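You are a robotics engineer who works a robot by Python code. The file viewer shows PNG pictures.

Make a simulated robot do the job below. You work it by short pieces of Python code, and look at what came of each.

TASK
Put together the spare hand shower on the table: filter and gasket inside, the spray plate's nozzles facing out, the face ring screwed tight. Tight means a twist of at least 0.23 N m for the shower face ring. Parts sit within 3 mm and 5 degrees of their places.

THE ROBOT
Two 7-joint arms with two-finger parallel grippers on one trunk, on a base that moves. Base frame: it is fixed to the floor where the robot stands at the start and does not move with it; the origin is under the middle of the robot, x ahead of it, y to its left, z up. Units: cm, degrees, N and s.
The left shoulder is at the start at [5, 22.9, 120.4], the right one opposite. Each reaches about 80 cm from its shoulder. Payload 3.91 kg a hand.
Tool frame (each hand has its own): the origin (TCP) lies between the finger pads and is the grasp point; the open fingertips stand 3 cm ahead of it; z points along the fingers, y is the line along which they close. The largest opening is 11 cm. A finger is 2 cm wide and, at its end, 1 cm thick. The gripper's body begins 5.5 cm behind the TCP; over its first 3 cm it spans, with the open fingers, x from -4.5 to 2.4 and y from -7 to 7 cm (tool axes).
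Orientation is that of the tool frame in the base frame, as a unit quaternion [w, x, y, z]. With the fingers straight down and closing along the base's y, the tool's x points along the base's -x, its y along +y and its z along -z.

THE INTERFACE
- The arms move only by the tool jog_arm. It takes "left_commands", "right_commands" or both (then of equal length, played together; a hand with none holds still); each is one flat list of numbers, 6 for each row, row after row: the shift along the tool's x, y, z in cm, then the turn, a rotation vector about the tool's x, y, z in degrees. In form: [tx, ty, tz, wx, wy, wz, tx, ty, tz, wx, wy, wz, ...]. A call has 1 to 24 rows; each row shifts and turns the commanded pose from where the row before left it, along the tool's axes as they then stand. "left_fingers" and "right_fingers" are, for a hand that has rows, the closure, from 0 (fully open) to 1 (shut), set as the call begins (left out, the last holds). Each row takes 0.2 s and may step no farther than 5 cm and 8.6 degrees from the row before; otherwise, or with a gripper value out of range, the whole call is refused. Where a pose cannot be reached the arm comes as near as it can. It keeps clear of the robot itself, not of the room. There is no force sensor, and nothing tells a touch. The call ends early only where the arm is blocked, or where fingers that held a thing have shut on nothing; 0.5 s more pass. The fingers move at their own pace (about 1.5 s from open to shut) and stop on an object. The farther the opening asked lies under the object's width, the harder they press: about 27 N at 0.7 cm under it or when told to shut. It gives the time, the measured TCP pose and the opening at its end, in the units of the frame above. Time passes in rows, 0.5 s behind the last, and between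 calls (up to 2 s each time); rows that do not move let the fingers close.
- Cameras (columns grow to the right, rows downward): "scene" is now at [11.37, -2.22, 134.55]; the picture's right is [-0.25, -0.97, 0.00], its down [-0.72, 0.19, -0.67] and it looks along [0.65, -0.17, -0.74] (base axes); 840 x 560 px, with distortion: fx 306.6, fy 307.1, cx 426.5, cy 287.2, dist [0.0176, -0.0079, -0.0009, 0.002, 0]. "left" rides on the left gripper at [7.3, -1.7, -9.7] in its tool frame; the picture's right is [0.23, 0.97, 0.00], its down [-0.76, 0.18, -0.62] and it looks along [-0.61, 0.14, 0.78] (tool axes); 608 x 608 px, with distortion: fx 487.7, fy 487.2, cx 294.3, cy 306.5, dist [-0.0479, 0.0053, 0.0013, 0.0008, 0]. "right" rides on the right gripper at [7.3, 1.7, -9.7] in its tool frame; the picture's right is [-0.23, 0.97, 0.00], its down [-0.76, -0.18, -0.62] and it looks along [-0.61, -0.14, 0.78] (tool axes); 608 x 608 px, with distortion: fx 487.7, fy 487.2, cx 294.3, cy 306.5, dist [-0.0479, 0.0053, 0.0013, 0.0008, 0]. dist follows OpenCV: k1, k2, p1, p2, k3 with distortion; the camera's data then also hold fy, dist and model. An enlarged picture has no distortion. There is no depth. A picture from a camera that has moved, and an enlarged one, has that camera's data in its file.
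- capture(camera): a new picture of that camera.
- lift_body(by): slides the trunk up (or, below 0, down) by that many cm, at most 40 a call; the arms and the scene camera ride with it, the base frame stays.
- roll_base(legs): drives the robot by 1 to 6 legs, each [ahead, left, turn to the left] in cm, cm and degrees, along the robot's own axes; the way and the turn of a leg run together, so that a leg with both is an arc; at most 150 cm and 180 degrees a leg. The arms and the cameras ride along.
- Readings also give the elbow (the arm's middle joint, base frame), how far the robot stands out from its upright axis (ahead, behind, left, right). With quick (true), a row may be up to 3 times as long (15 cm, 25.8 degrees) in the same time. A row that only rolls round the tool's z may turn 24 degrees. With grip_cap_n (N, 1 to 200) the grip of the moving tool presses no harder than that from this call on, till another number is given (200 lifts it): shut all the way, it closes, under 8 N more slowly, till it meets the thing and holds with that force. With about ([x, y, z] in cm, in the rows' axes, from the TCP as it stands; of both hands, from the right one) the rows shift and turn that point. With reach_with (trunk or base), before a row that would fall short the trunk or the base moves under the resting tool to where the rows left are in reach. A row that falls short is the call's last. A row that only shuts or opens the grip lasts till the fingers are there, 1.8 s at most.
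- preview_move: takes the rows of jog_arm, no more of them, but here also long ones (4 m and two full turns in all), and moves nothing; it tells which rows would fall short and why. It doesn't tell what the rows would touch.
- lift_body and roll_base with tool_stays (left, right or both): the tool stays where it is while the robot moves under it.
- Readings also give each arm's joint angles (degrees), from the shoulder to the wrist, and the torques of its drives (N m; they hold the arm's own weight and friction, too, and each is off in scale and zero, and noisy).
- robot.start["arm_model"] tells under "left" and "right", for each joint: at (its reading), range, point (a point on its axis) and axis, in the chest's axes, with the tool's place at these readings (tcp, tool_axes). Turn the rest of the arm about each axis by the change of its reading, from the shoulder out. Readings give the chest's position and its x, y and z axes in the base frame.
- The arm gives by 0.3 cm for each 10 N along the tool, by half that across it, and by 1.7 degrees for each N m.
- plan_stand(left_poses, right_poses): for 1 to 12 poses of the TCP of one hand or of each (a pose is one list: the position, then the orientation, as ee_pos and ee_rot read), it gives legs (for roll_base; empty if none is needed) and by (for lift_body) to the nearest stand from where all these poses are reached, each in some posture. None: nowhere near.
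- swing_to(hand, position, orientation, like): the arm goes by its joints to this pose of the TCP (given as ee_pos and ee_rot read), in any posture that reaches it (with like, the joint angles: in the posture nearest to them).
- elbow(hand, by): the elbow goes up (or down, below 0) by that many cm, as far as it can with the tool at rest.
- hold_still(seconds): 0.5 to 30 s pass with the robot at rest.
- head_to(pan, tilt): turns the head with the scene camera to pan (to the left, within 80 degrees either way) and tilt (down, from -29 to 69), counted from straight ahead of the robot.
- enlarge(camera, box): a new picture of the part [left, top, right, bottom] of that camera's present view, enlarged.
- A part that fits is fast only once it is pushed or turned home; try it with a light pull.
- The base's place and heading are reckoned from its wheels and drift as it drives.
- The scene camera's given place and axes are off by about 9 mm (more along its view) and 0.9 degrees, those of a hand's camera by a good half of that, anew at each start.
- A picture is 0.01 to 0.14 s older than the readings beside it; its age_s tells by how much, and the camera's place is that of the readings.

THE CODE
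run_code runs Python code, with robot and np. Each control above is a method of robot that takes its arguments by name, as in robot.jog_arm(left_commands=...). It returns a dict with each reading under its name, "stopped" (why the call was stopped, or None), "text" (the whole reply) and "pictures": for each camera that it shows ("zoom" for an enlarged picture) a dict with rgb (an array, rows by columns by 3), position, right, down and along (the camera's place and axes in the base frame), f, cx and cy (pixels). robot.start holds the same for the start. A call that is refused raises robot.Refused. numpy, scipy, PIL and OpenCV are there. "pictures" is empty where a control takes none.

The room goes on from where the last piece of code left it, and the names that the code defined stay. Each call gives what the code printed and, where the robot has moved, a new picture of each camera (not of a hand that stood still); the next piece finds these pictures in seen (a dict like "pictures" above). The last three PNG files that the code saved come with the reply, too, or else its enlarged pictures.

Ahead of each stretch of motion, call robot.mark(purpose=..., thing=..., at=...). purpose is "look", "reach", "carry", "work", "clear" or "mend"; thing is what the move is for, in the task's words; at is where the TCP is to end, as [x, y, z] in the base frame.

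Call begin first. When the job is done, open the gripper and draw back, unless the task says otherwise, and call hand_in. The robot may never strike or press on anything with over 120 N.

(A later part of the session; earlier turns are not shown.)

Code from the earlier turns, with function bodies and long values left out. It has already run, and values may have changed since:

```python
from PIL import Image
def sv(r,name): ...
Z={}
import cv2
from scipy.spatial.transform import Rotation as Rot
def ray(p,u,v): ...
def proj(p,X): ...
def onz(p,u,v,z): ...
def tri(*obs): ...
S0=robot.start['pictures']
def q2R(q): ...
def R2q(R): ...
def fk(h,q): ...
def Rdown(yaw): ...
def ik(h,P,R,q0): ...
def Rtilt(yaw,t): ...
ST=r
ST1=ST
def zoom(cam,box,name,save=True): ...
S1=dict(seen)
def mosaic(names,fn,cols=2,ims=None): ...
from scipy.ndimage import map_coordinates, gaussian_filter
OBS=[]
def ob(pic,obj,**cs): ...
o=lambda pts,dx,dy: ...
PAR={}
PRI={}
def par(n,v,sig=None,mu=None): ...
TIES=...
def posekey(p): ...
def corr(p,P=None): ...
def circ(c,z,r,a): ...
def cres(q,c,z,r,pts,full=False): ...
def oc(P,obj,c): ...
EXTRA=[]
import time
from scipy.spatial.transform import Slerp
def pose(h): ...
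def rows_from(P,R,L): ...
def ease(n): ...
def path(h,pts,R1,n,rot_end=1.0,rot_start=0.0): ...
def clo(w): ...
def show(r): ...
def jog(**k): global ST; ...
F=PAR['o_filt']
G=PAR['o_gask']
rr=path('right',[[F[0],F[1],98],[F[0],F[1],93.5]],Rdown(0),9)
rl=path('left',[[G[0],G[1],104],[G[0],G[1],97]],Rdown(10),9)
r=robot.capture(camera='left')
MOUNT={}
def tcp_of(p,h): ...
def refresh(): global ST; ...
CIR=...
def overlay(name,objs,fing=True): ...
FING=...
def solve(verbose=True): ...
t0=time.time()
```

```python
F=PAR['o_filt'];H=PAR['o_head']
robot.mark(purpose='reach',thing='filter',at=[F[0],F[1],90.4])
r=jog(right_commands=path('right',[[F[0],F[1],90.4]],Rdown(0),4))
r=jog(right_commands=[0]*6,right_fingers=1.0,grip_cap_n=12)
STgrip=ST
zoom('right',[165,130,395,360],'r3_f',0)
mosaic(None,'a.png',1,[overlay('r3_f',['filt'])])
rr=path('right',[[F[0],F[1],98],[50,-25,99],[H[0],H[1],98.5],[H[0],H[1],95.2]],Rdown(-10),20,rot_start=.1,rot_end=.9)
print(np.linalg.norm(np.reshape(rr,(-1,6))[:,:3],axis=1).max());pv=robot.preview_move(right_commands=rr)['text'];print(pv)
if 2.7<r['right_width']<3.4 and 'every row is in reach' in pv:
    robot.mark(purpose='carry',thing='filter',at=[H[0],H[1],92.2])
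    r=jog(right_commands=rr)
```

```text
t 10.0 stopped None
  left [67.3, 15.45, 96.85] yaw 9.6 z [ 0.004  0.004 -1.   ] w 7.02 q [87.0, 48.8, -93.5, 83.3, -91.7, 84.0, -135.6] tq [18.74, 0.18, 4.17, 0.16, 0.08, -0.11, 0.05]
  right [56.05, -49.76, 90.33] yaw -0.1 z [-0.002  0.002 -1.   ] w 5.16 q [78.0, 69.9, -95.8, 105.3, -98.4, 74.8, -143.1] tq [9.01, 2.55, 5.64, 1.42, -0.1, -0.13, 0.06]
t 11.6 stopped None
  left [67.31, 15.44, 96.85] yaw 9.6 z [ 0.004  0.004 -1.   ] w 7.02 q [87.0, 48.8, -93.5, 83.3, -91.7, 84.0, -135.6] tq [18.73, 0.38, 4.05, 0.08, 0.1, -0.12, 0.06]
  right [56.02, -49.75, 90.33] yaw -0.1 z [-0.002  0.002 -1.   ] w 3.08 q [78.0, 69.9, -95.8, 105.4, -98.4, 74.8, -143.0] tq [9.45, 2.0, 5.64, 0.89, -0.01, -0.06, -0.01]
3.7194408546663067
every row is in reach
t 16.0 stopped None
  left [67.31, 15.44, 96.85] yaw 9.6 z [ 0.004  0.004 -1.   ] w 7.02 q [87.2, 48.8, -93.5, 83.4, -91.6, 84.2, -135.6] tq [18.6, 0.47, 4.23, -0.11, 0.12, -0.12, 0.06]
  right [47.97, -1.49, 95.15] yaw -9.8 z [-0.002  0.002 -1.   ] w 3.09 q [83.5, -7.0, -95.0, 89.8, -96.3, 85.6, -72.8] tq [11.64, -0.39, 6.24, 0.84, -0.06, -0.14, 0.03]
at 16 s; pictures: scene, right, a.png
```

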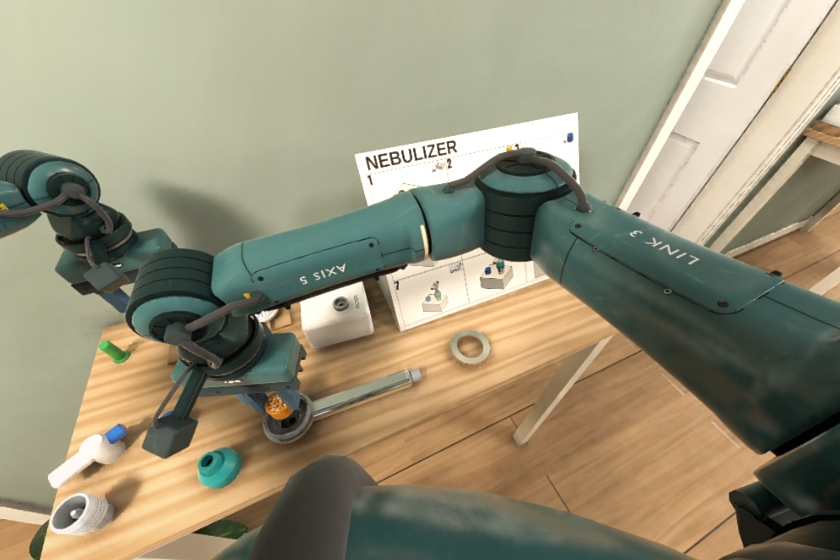

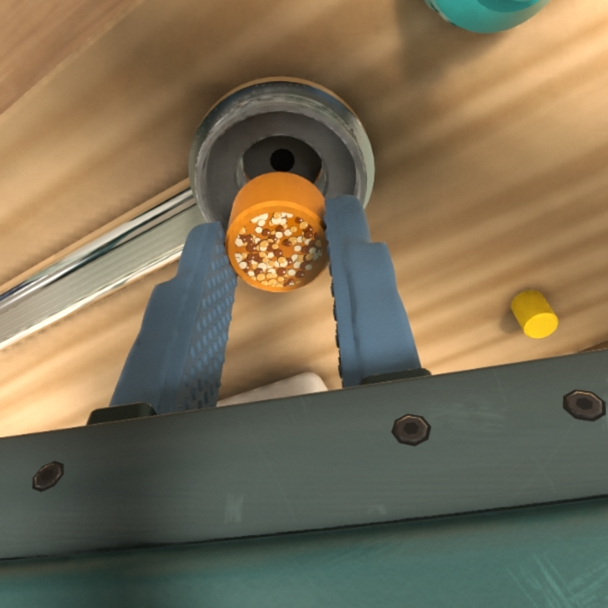

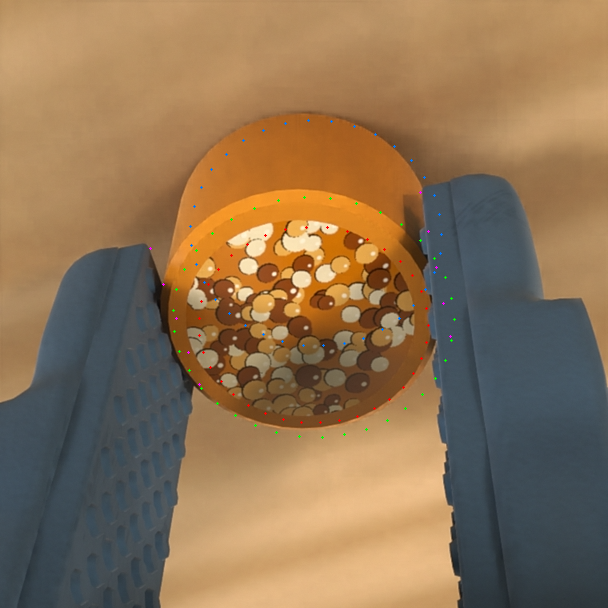

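```python
print(tcp_of(seen['right'],'right'))
zoom('right',[170,70,395,295],'r4',0);zoom('scene',[240,380,342,448],'s4',0)
P,R=pose('right');par('o_filtH',[P[0],P[1],P[2]-90.33]);CIR['filtH']=CIR['filt']
def up(im,k=2): return cv2.resize(im,None,fx=k,fy=k,interpolation=cv2.INTER_CUBIC)
Image.fromarray(up(overlay('r4',['head','filtH']))).save('a.png');Image.fromarray(up(overlay('s4',['head','filtH']))).save('b.png')
print(Z['s4']['position'],Z['s1_head']['position'],Z['s4']['along'],Z['s1_head']['along'])
```

```text
(array([47.99522172, -1.43432923, 95.01984665]), array([[-0.98549873,  0.1696573 , -0.00294025],
       [ 0.16965098,  0.98550157,  0.00228219],
       [ 0.00328481,  0.00175028, -0.99999307]]))
[ 25.97 -16.52 134.32] [ 25.96 -16.53 134.52] [ 0.6461 -0.1691 -0.7443] [ 0.6459 -0.1688 -0.7445]
at 16 s; pictures: a.png, b.png
```

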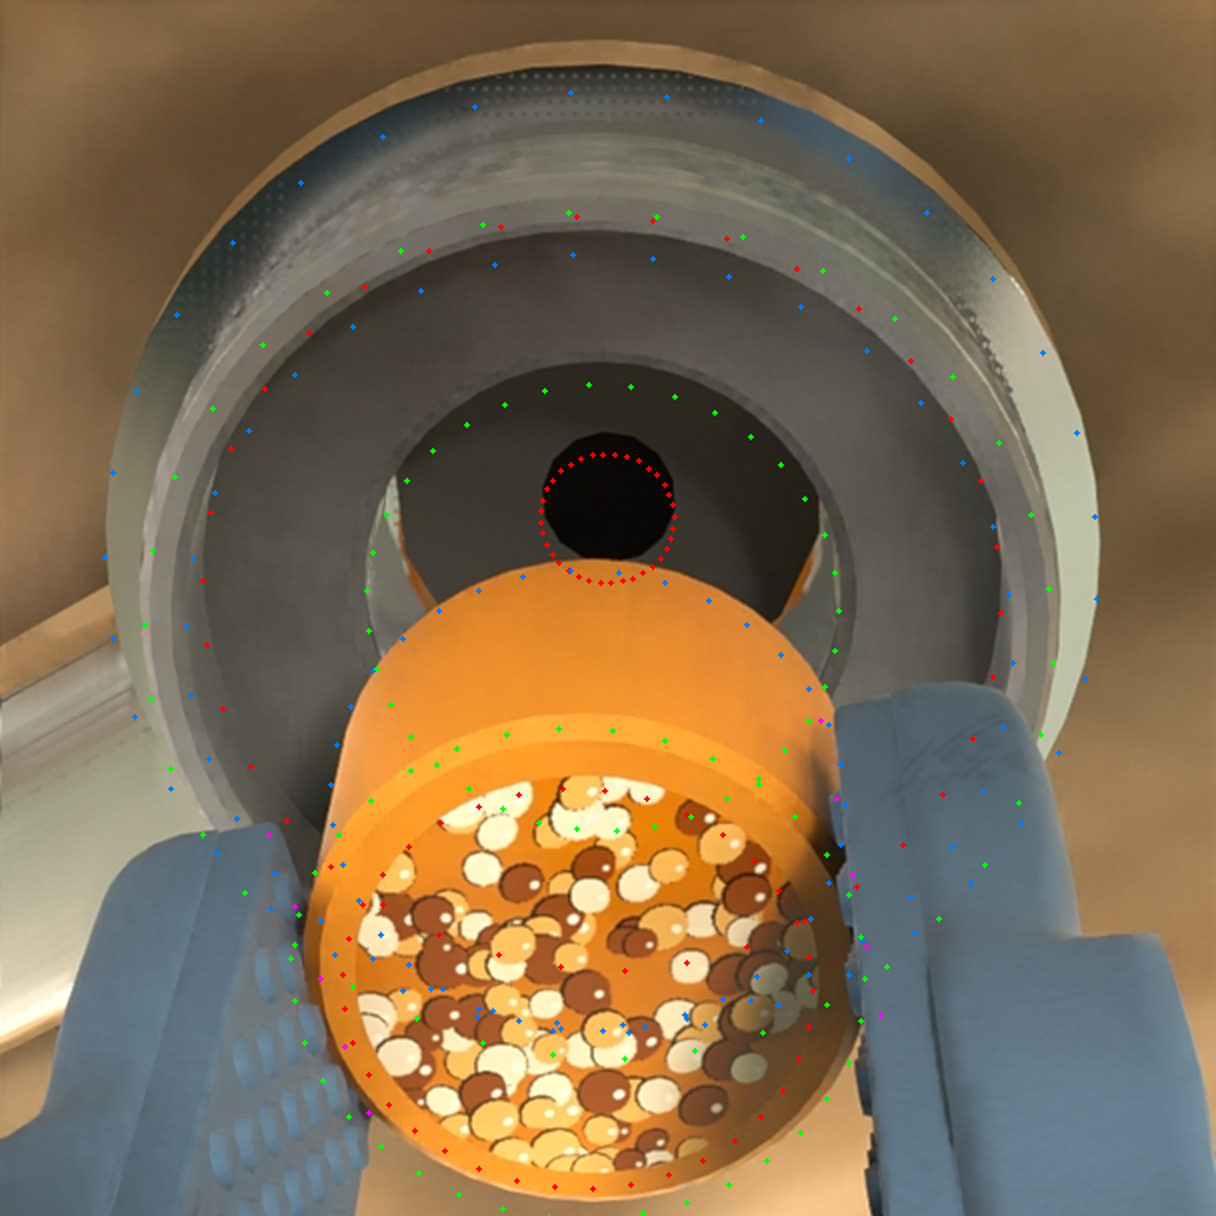

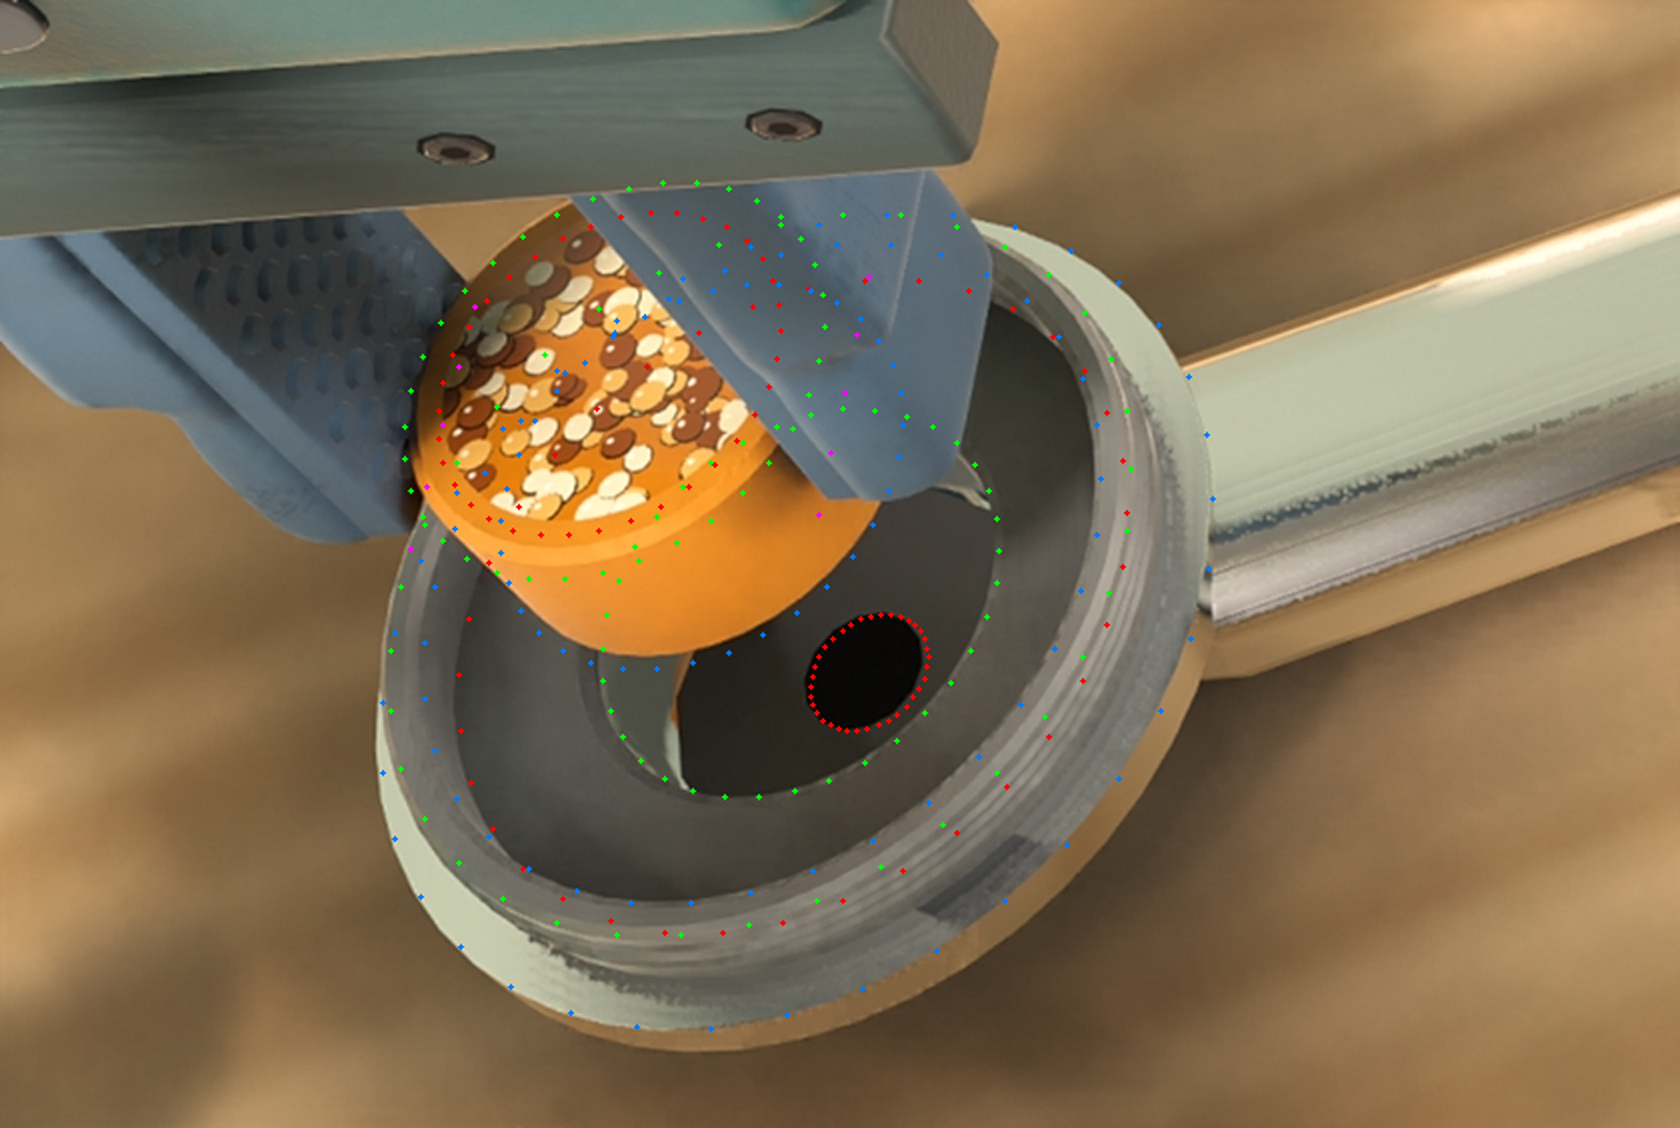

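```python
h2=lambda pts:[(a/2-.25,b/2-.25) for a,b in pts]
ob('r4','head',hole=h2([(543,497),(607,433),(675,497),(560,452),(655,452)]),well=h2([(600,363),(367,580),(837,580),(440,422),(770,430)]),rin=h2([(600,230),(186,590),(1017,600),(320,335),(880,333)]),fl=h2([(600,65),(107,540),(1099,540),(250,206),(950,203)]))
ob('r4','filtH',fp=h2([(356,975),(585,776),(818,975),(590,1172)]),ft=h2([(585,713),(303,955),(590,1201),(420,762),(750,760)]),fb=h2([(590,559),(450,598),(730,597)]))
ob('s4','head',hole=h2([(805,688),(885,612),(929,657),(850,731)]),well=h2([(740,797),(996,550),(598,670),(900,735)]),rin=h2([(650,901),(1096,470),(870,839),(420,680)]),fl=h2([(377,740),(670,1029),(1212,500),(1000,903),(1110,275)]))
ob('s4','filtH',fp=h2([(443,415),(555,521),(700,471),(500,289)]),ft=h2([(555,566),(411,440),(680,531)]),fb=h2([(640,656),(770,619),(850,548),(550,628)]))
for k in ('r4','s4'): par(posekey(Z[k]),[0]*6,[.06]*3+[.08]*3)
for k in PRI:
    if k[:2]=='n_': PRI[k]=(np.zeros(6),np.array([.06]*3+[.08]*3))
solve();print(pose('right')[0],PAR[posekey(Z['r4'])].round(2))
```

```text
cost 194.8 n 484
cam_scene [-0.47 -0.22  2.09  0.33 -0.06 -0.17] +- [0.09 0.11 0.07 0.11 0.09 0.07]
cam_left [ 0.   -0.25 -0.19 -0.33 -0.1   0.  ] +- [0.03 0.04 0.07 0.13 0.12 0.08]
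cam_right [ 0.43 -0.01 -0.35 -0.05  0.38 -0.42] +- [0.04 0.04 0.07 0.12 0.12 0.07]
stand0 [-0.52  0.37  0.03] +- [0.07 0.09 0.07]
fing [0.97 0.03 3.  ] +- [0.01 0.02 0.04]
o_head [47.9  -1.42] +- [0.05 0.04]
o_ring [ 52.66 -30.72] +- [0.05 0.04]
o_filt [ 56.06 -49.62] +- [0.06 0.05]
o_gask [67.23 15.35] +- [0.07 0.06]
o_plate [69.2   4.25] +- [0.07 0.04]
c_hole [86.23  0.51] +- [0.09 0.01]
c_well [88.05  1.65] +- [0.09 0.01]
c_rin [88.97  2.76] +- [0.09 0.01]
c_seat [88.19  2.76] +- [0.09 0.01]
c_rout [89.    3.02] +- [0.1  0.02]
c_fl [88.    3.45] +- [0.09 0.01]
c_ri [87.3   2.26] +- [0.09 0.01]
c_ro [87.33  3.29] +- [0.09 0.01]
c_rb [85.94  3.53] +- [0.11 0.03]
c_fp [88.1  1.3] +- [0.1 0. ]
c_ft [88.    1.59] +- [0.1  0.01]
c_fb [85.97  1.58] +- [0.1  0.01]
c_gi [87.56  2.  ] +- [0.1  0.01]
c_gib [87.15  2.01] +- [0.1  0.01]
c_go [87.41  2.72] +- [0.11 0.01]
c_gob [87.34  2.72] +- [0.1  0.01]
c_pn [88.27  1.8 ] +- [0.09 0.01]
c_po [87.78  2.71] +- [0.09 0.01]
c_pb [87.27  2.7 ] +- [0.1  0.01]
o_filtH [48.08 -1.5   4.66] +- [0.05 0.04 0.08]
  off l_head seat [ 1. -4. -7.]
[47.97 -1.49 95.15] [-0.02  0.07  0.02 -0.05  0.    0.01]
at 16 s; pictures: none, as the robot has not moved
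```

```python
def rel(h,d,n=3,R1=None,via=None):
    P,R=pose(h);return path(h,[P+np.array(v) for v in (via or [])]+[P+np.array(d)],R1,n)
P4=pose('right')[0]
d=np.r_[PAR['o_head']-PAR['o_filtH'][:2],-2.1]
r=jog(right_commands=rel('right',d,4))
def snap(pic,obj,c,a0,a1,w=8,step=12,minc=3):
    """find the edge near the predicted circle; angles counted from the direction toward the camera"""
    p=Z[pic];q=corr(p);cc,z,r=oc(PAR,obj,c);ac=np.arctan2(q['position'][1]-cc[1],q['position'][0]-cc[0])
    a=ac+np.radians(np.arange(a0,a1+1e-6,step));u=proj(q,circ(cc,z,r,a));t=proj(q,circ(cc,z,r,a+.01))-u;t/=np.linalg.norm(t,axis=1)[:,None];n=np.stack([t[:,1],-t[:,0]],1)
    im=gaussian_filter(p['rgb'].astype(float),(.8,.8,0));s=np.arange(-w,w+.01,.25);out=[]
    for ui,ni,ti in zip(u,n,t):
        if not(w<ui[0]<im.shape[1]-w and w<ui[1]<im.shape[0]-w): continue
        X=ui+s[:,None,None]*ni+np.arange(-3,4)[None,:,None]*ti
        v=np.stack([map_coordinates(im[...,k],[X[...,1],X[...,0]],order=1).mean(1) for k in range(3)],1);g=np.linalg.norm(np.gradient(gaussian_filter(v,(2,0)),.25,axis=0),axis=1);i=g.argmax()
        if g[i]>minc and 0<i<len(s)-1: out.append(ui+s[i]*ni)
    return np.array(out)
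zoom('right',[160,85,400,325],'r5',0);zoom('scene',[240,380,342,448],'s5',0)
par('o_filtH2',PAR['o_filtH']+pose('right')[0]-P4);CIR['filtH2']=CIR['filt']
print(tcp_of(Z['r5'],'right')[0],PAR['o_filtH2'])
Image.fromarray(up(overlay('r5',['head','filtH2']))).save('a.png');Image.fromarray(up(overlay('s5',['head','filtH2']))).save('b.png')
```

```text
t 17.4 stopped None
  left [67.31, 15.44, 96.85] yaw 9.6 z [ 0.004  0.004 -1.   ] w 7.02 q [87.2, 48.8, -93.5, 83.4, -91.6, 84.2, -135.6] tq [18.84, 0.11, 4.19, 0.01, 0.09, -0.12, 0.05]
  right [47.79, -1.25, 92.87] yaw -9.8 z [-0.002  0.002 -1.   ] w 3.09 q [81.5, -7.5, -97.1, 88.9, -98.2, 83.8, -72.8] tq [12.32, -1.16, 6.15, 1.12, 0.02, 0.0, 0.02]
[47.82801048 -1.17473084 92.88780231] [47.89615646 -1.26297925  2.38168218]
at 17 s; pictures: scene, right, a.png, b.png
```

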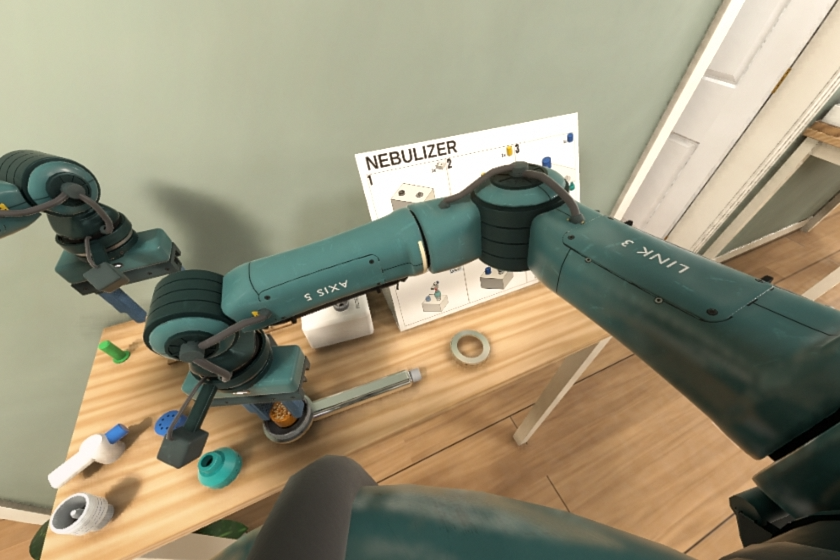

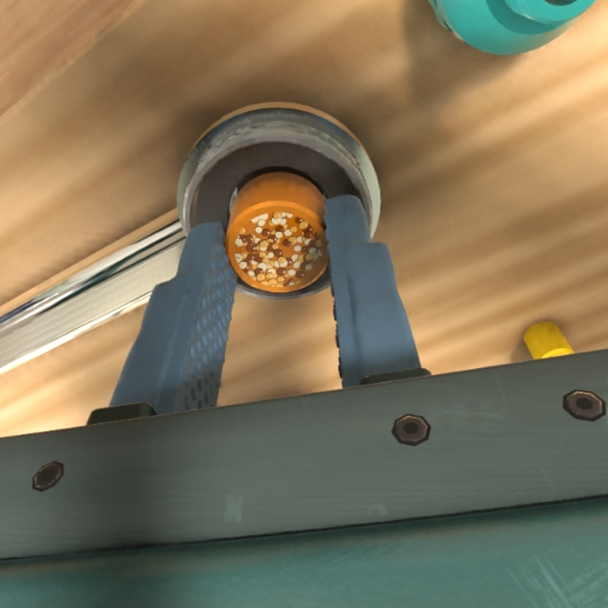

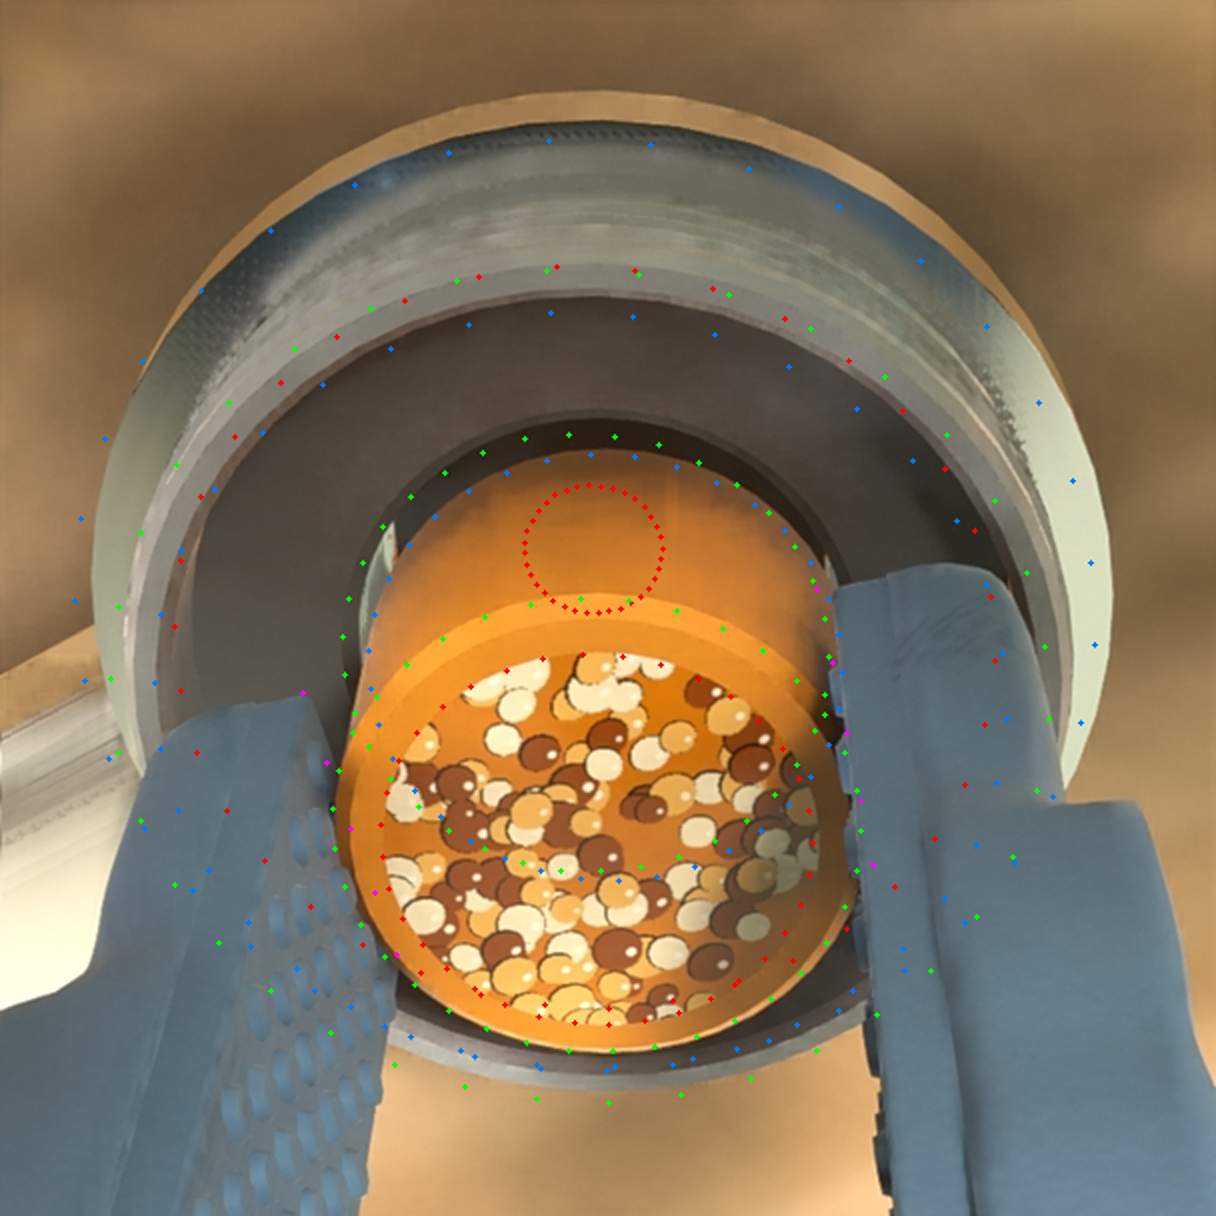

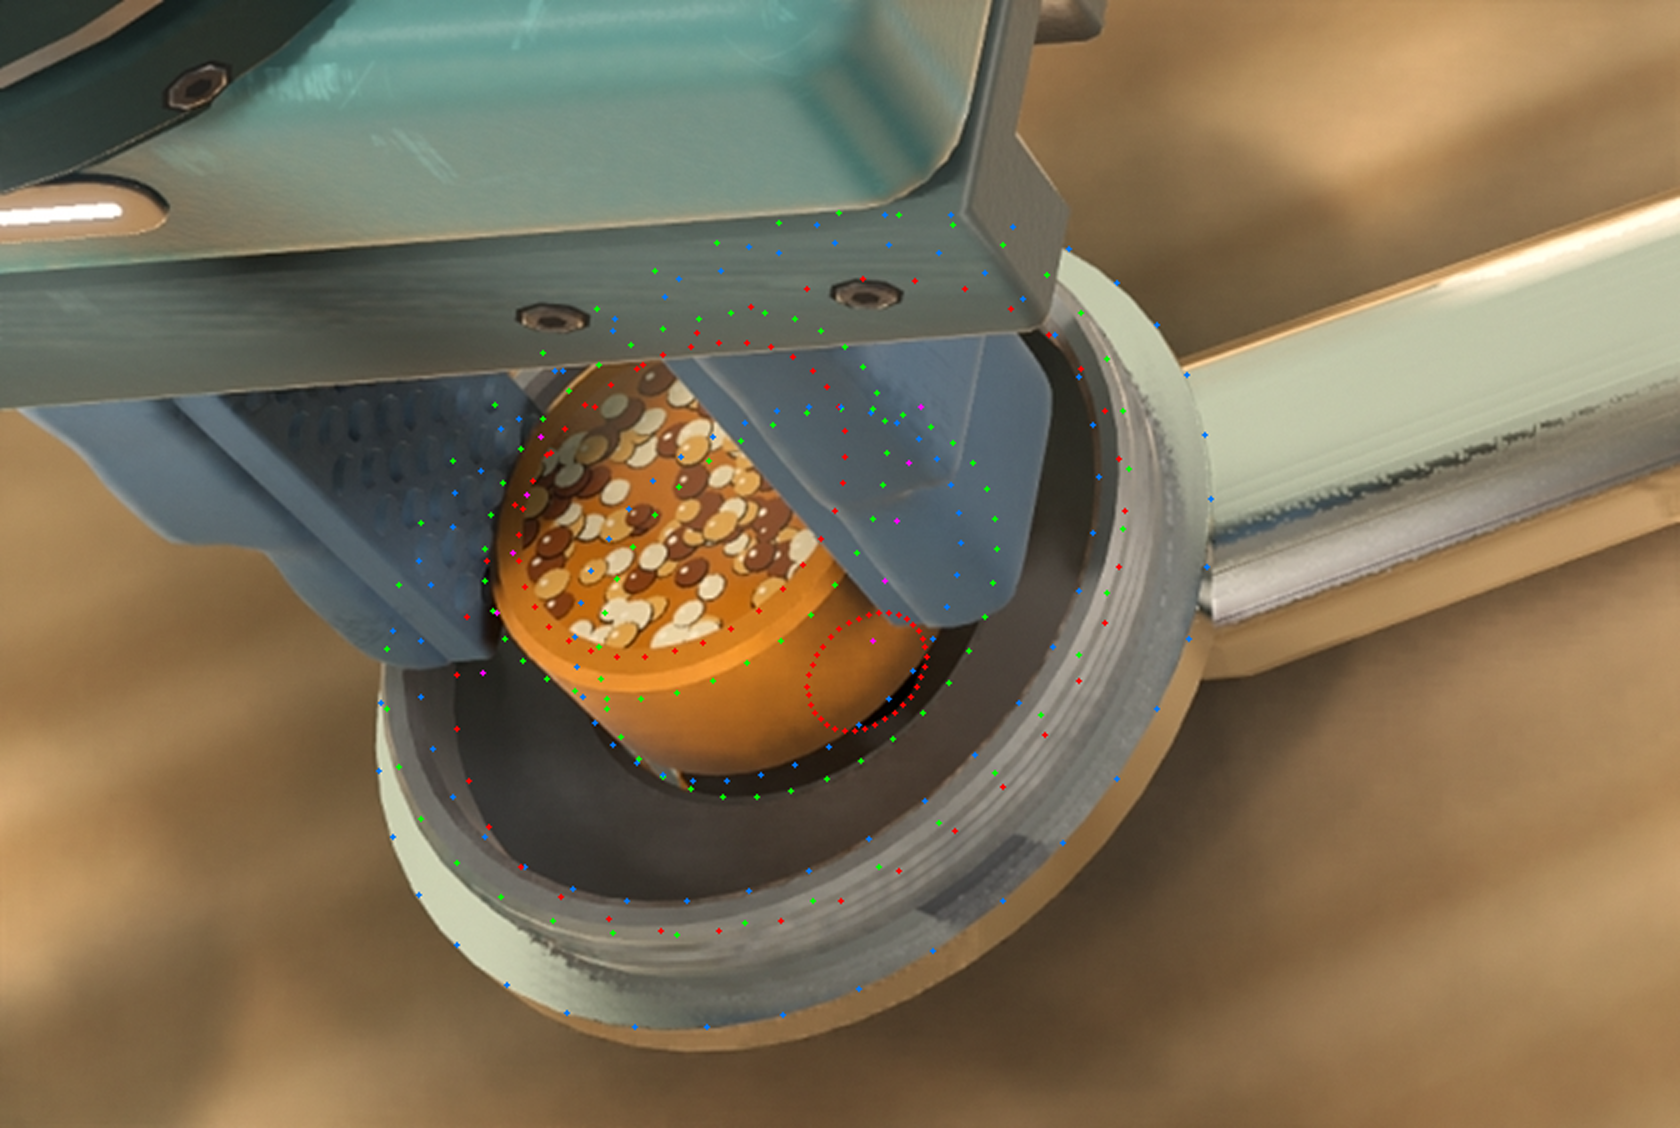

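```python
ob('r5','head',well=h2([(600,419),(361,610),(450,468),(750,467)]),rin=h2([(600,296),(157,650),(330,388),(870,388),(605,1074),(1010,540)]),fl=h2([(600,121),(92,590),(1113,590),(950,252)]))
ob('r5','filtH2',fp=h2([(385,838),(602,651),(820,838),(605,1025)]),ft=h2([(602,593),(335,820),(605,1052)]),fb=h2([(605,449),(470,487),(740,486)]))
ob('s5','head',well=h2([(740,797),(900,735)]),rin=h2([(650,901),(1096,470),(870,839),(420,680)]),fl=h2([(377,740),(670,1029),(1212,500),(1000,903),(1110,275)]))
ob('s5','filtH2',ft=snap('s5','filtH2','ft',-90,30),fb=snap('s5','filtH2','fb',-50,40))
for k in ('r5','s5'): par(posekey(Z[k]),[0]*6,[.06]*3+[.08]*3)
solve(False);d=PAR['o_head']-PAR['o_filtH2'][:2];print(d,'foot',PAR['c_fb'][0]-.08+PAR['o_filtH2'][2],'seat',PAR['c_seat'],PAR['c_rin'])
```

```text
cost 246.9 n 542
cam_scene [-0.47 -0.22  2.08  0.32 -0.07 -0.16] +- [0.09 0.1  0.07 0.11 0.08 0.07]
cam_left [-0.   -0.26 -0.17 -0.33 -0.08  0.01] +- [0.03 0.04 0.07 0.13 0.11 0.08]
cam_right [ 0.43 -0.   -0.31 -0.01  0.38 -0.41] +- [0.04 0.04 0.07 0.11 0.12 0.07]
o_head [47.9  -1.38] +- [0.04 0.04]
o_ring [ 52.66 -30.71] +- [0.05 0.04]
o_filt [ 56.06 -49.61] +- [0.06 0.05]
o_gask [67.24 15.39] +- [0.06 0.05]
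o_plate [69.22  4.29] +- [0.06 0.04]
o_filtH [48.07 -1.47  4.66] +- [0.05 0.04 0.07]
o_filtH2 [47.87 -1.3   2.51] +- [0.05 0.04 0.08]
  off l_head seat [ 1. -4. -7.]
  off r5 rin [-1. -6.  5.  0. -4. -6.]
[ 0.03114351 -0.08362007] foot 88.38022111900861 seat [88.14900932  2.76644151] [88.96079457  2.76887452]
at 17 s; pictures: none, as the robot has not moved
```

```python
r=jog(right_commands=rel('right',[.03,-.08,-.7],3,via=[[.03,-.08,-.15]]))
robot.mark(purpose='clear',thing='filter',at=list(pose('right')[0]))
r=jog(right_commands=[0]*6,right_fingers=clo(3.9))
zoom('right',[160,85,400,325],'r6',0);zoom('scene',[240,380,342,448],'s6',0)
par('o_filtS',[*PAR['o_head'],PAR['c_hole'][0]-.02-(PAR['c_fb'][0]-.08)],[1,1,1]);CIR['filtS']=['fp','ft'];CIR['head']=['rin','fl']
Image.fromarray(up(overlay('r6',['head','filtS']))).save('a.png');Image.fromarray(overlay('s6',['head','filtS'])).save('b.png')
```

```text
t 18.4 stopped None
  left [67.31, 15.44, 96.85] yaw 9.6 z [ 0.004  0.004 -1.   ] w 7.02 q [87.2, 48.8, -93.5, 83.4, -91.6, 84.2, -135.6] tq [19.01, 0.23, 4.1, 0.16, 0.08, -0.1, 0.04]
  right [47.83, -1.49, 92.38] yaw -9.8 z [-0.002  0.002 -1.   ] w 3.09 q [80.9, -7.4, -97.8, 88.6, -98.8, 83.1, -73.0] tq [11.61, -0.39, 5.96, 1.21, -0.04, -0.21, -0.04]
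t 19.0 stopped None
  left [67.3, 15.44, 96.85] yaw 9.6 z [ 0.004  0.004 -1.   ] w 7.02 q [87.2, 48.8, -93.5, 83.4, -91.6, 84.2, -135.6] tq [18.67, 0.24, 4.18, 0.12, 0.07, -0.13, 0.08]
  right [47.82, -1.5, 92.42] yaw -10.3 z [-0.004  0.    -1.   ] w 3.89 q [80.9, -7.4, -97.7, 88.6, -98.7, 83.2, -72.5] tq [11.87, -1.54, 5.53, 0.78, 0.06, 0.01, 0.0]
at 19 s; pictures: scene, right, a.png, b.png
```

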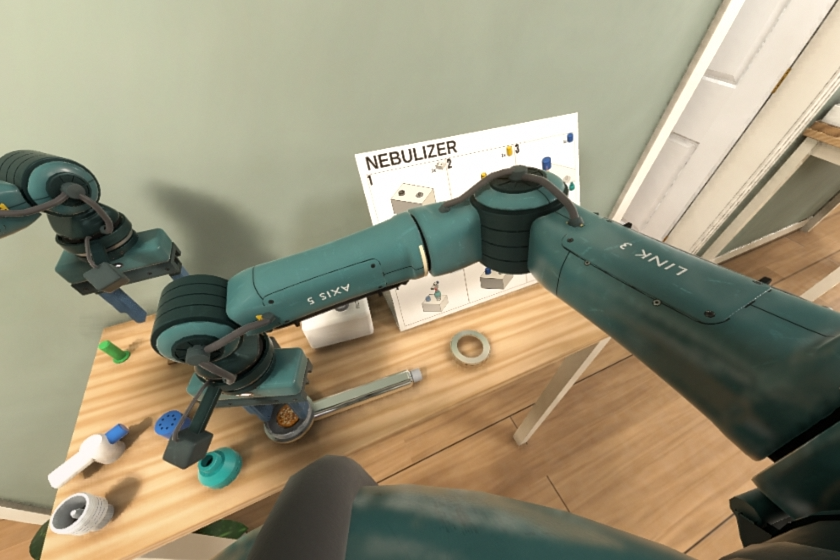

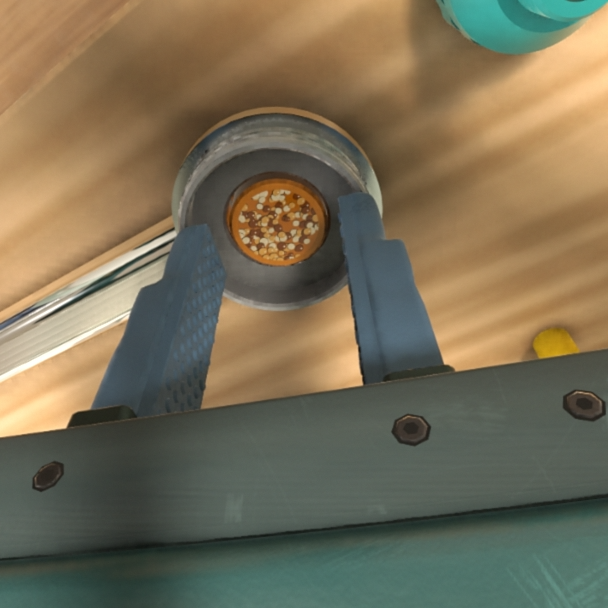

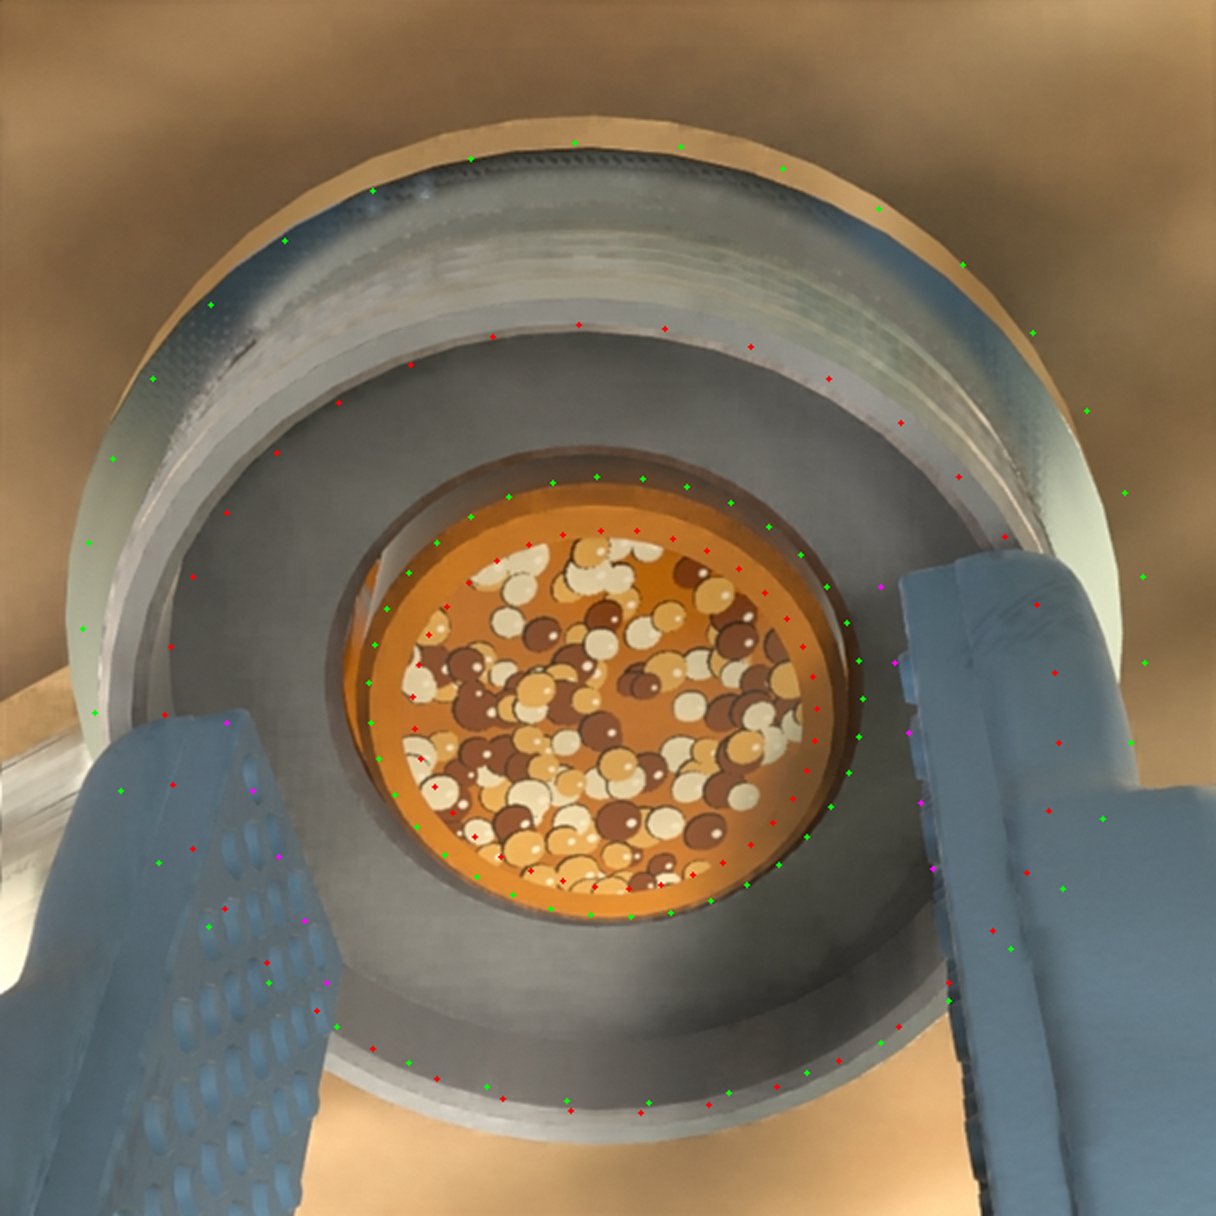

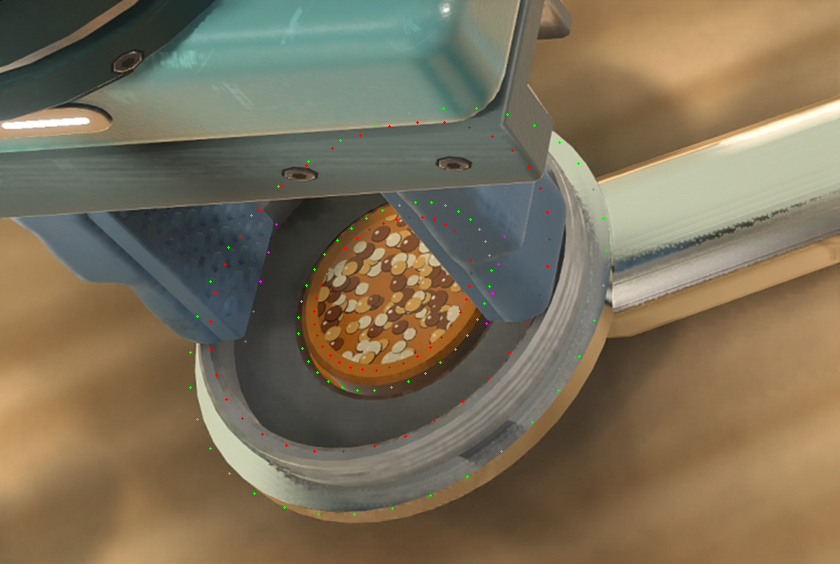

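```python
G=PAR['o_gask'];P,R=pose('right')
rr=path('right',[P+[0,0,8],[49,-25,102],[50,-46,101]],Rtilt(-85,40),20,rot_start=.1)
rl=path('left',[[G[0],G[1],90.1]],Rdown(10),20)
A=np.reshape(rr,(-1,6));print(np.linalg.norm(A[:,:3],axis=1).max(),np.linalg.norm(A[:,3:],axis=1).max())
pv=robot.preview_move(left_commands=rl,right_commands=rr)['text'];print(pv)
if 'every row is in reach' in pv:
    robot.mark(purpose='reach',thing='gasket',at=[G[0],G[1],90.1])
    r=jog(left_commands=rl,right_commands=rr)
    zoom('left',[130,100,440,410],'l7',0);zoom('scene',[140,290,245,360],'s7',0);zoom('scene',[245,388,335,448],'s7_head',0)
    CIR['head']=['rin','fl','seat','well']
    Image.fromarray(up(overlay('l7',['gask']))).save('a.png');Image.fromarray(up(overlay('s7',['gask']))).save('b.png');Image.fromarray(up(overlay('s7_head',['head','filtS']))).save('c.png')
```

```text
3.3239701410532345 6.111444212496309
every row is in reach
t 23.4 stopped None
  left [67.02, 15.28, 90.35] yaw 10.1 z [ 0.002  0.    -1.   ] w 7.02 q [80.1, 47.1, -95.2, 80.3, -94.8, 76.5, -136.0] tq [18.74, 1.52, 3.89, 0.78, 0.08, -0.15, 0.07]
  right [50.03, -45.94, 101.03] yaw -84.7 z [-0.051  0.638 -0.768] w 3.89 q [65.9, 87.3, -74.1, 110.8, -54.5, 72.3, -80.5] tq [6.35, 4.42, 5.76, 0.49, 0.55, -0.12, -0.02]
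at 23 s; pictures: scene, right, left, a.png, b.png, c.png
```

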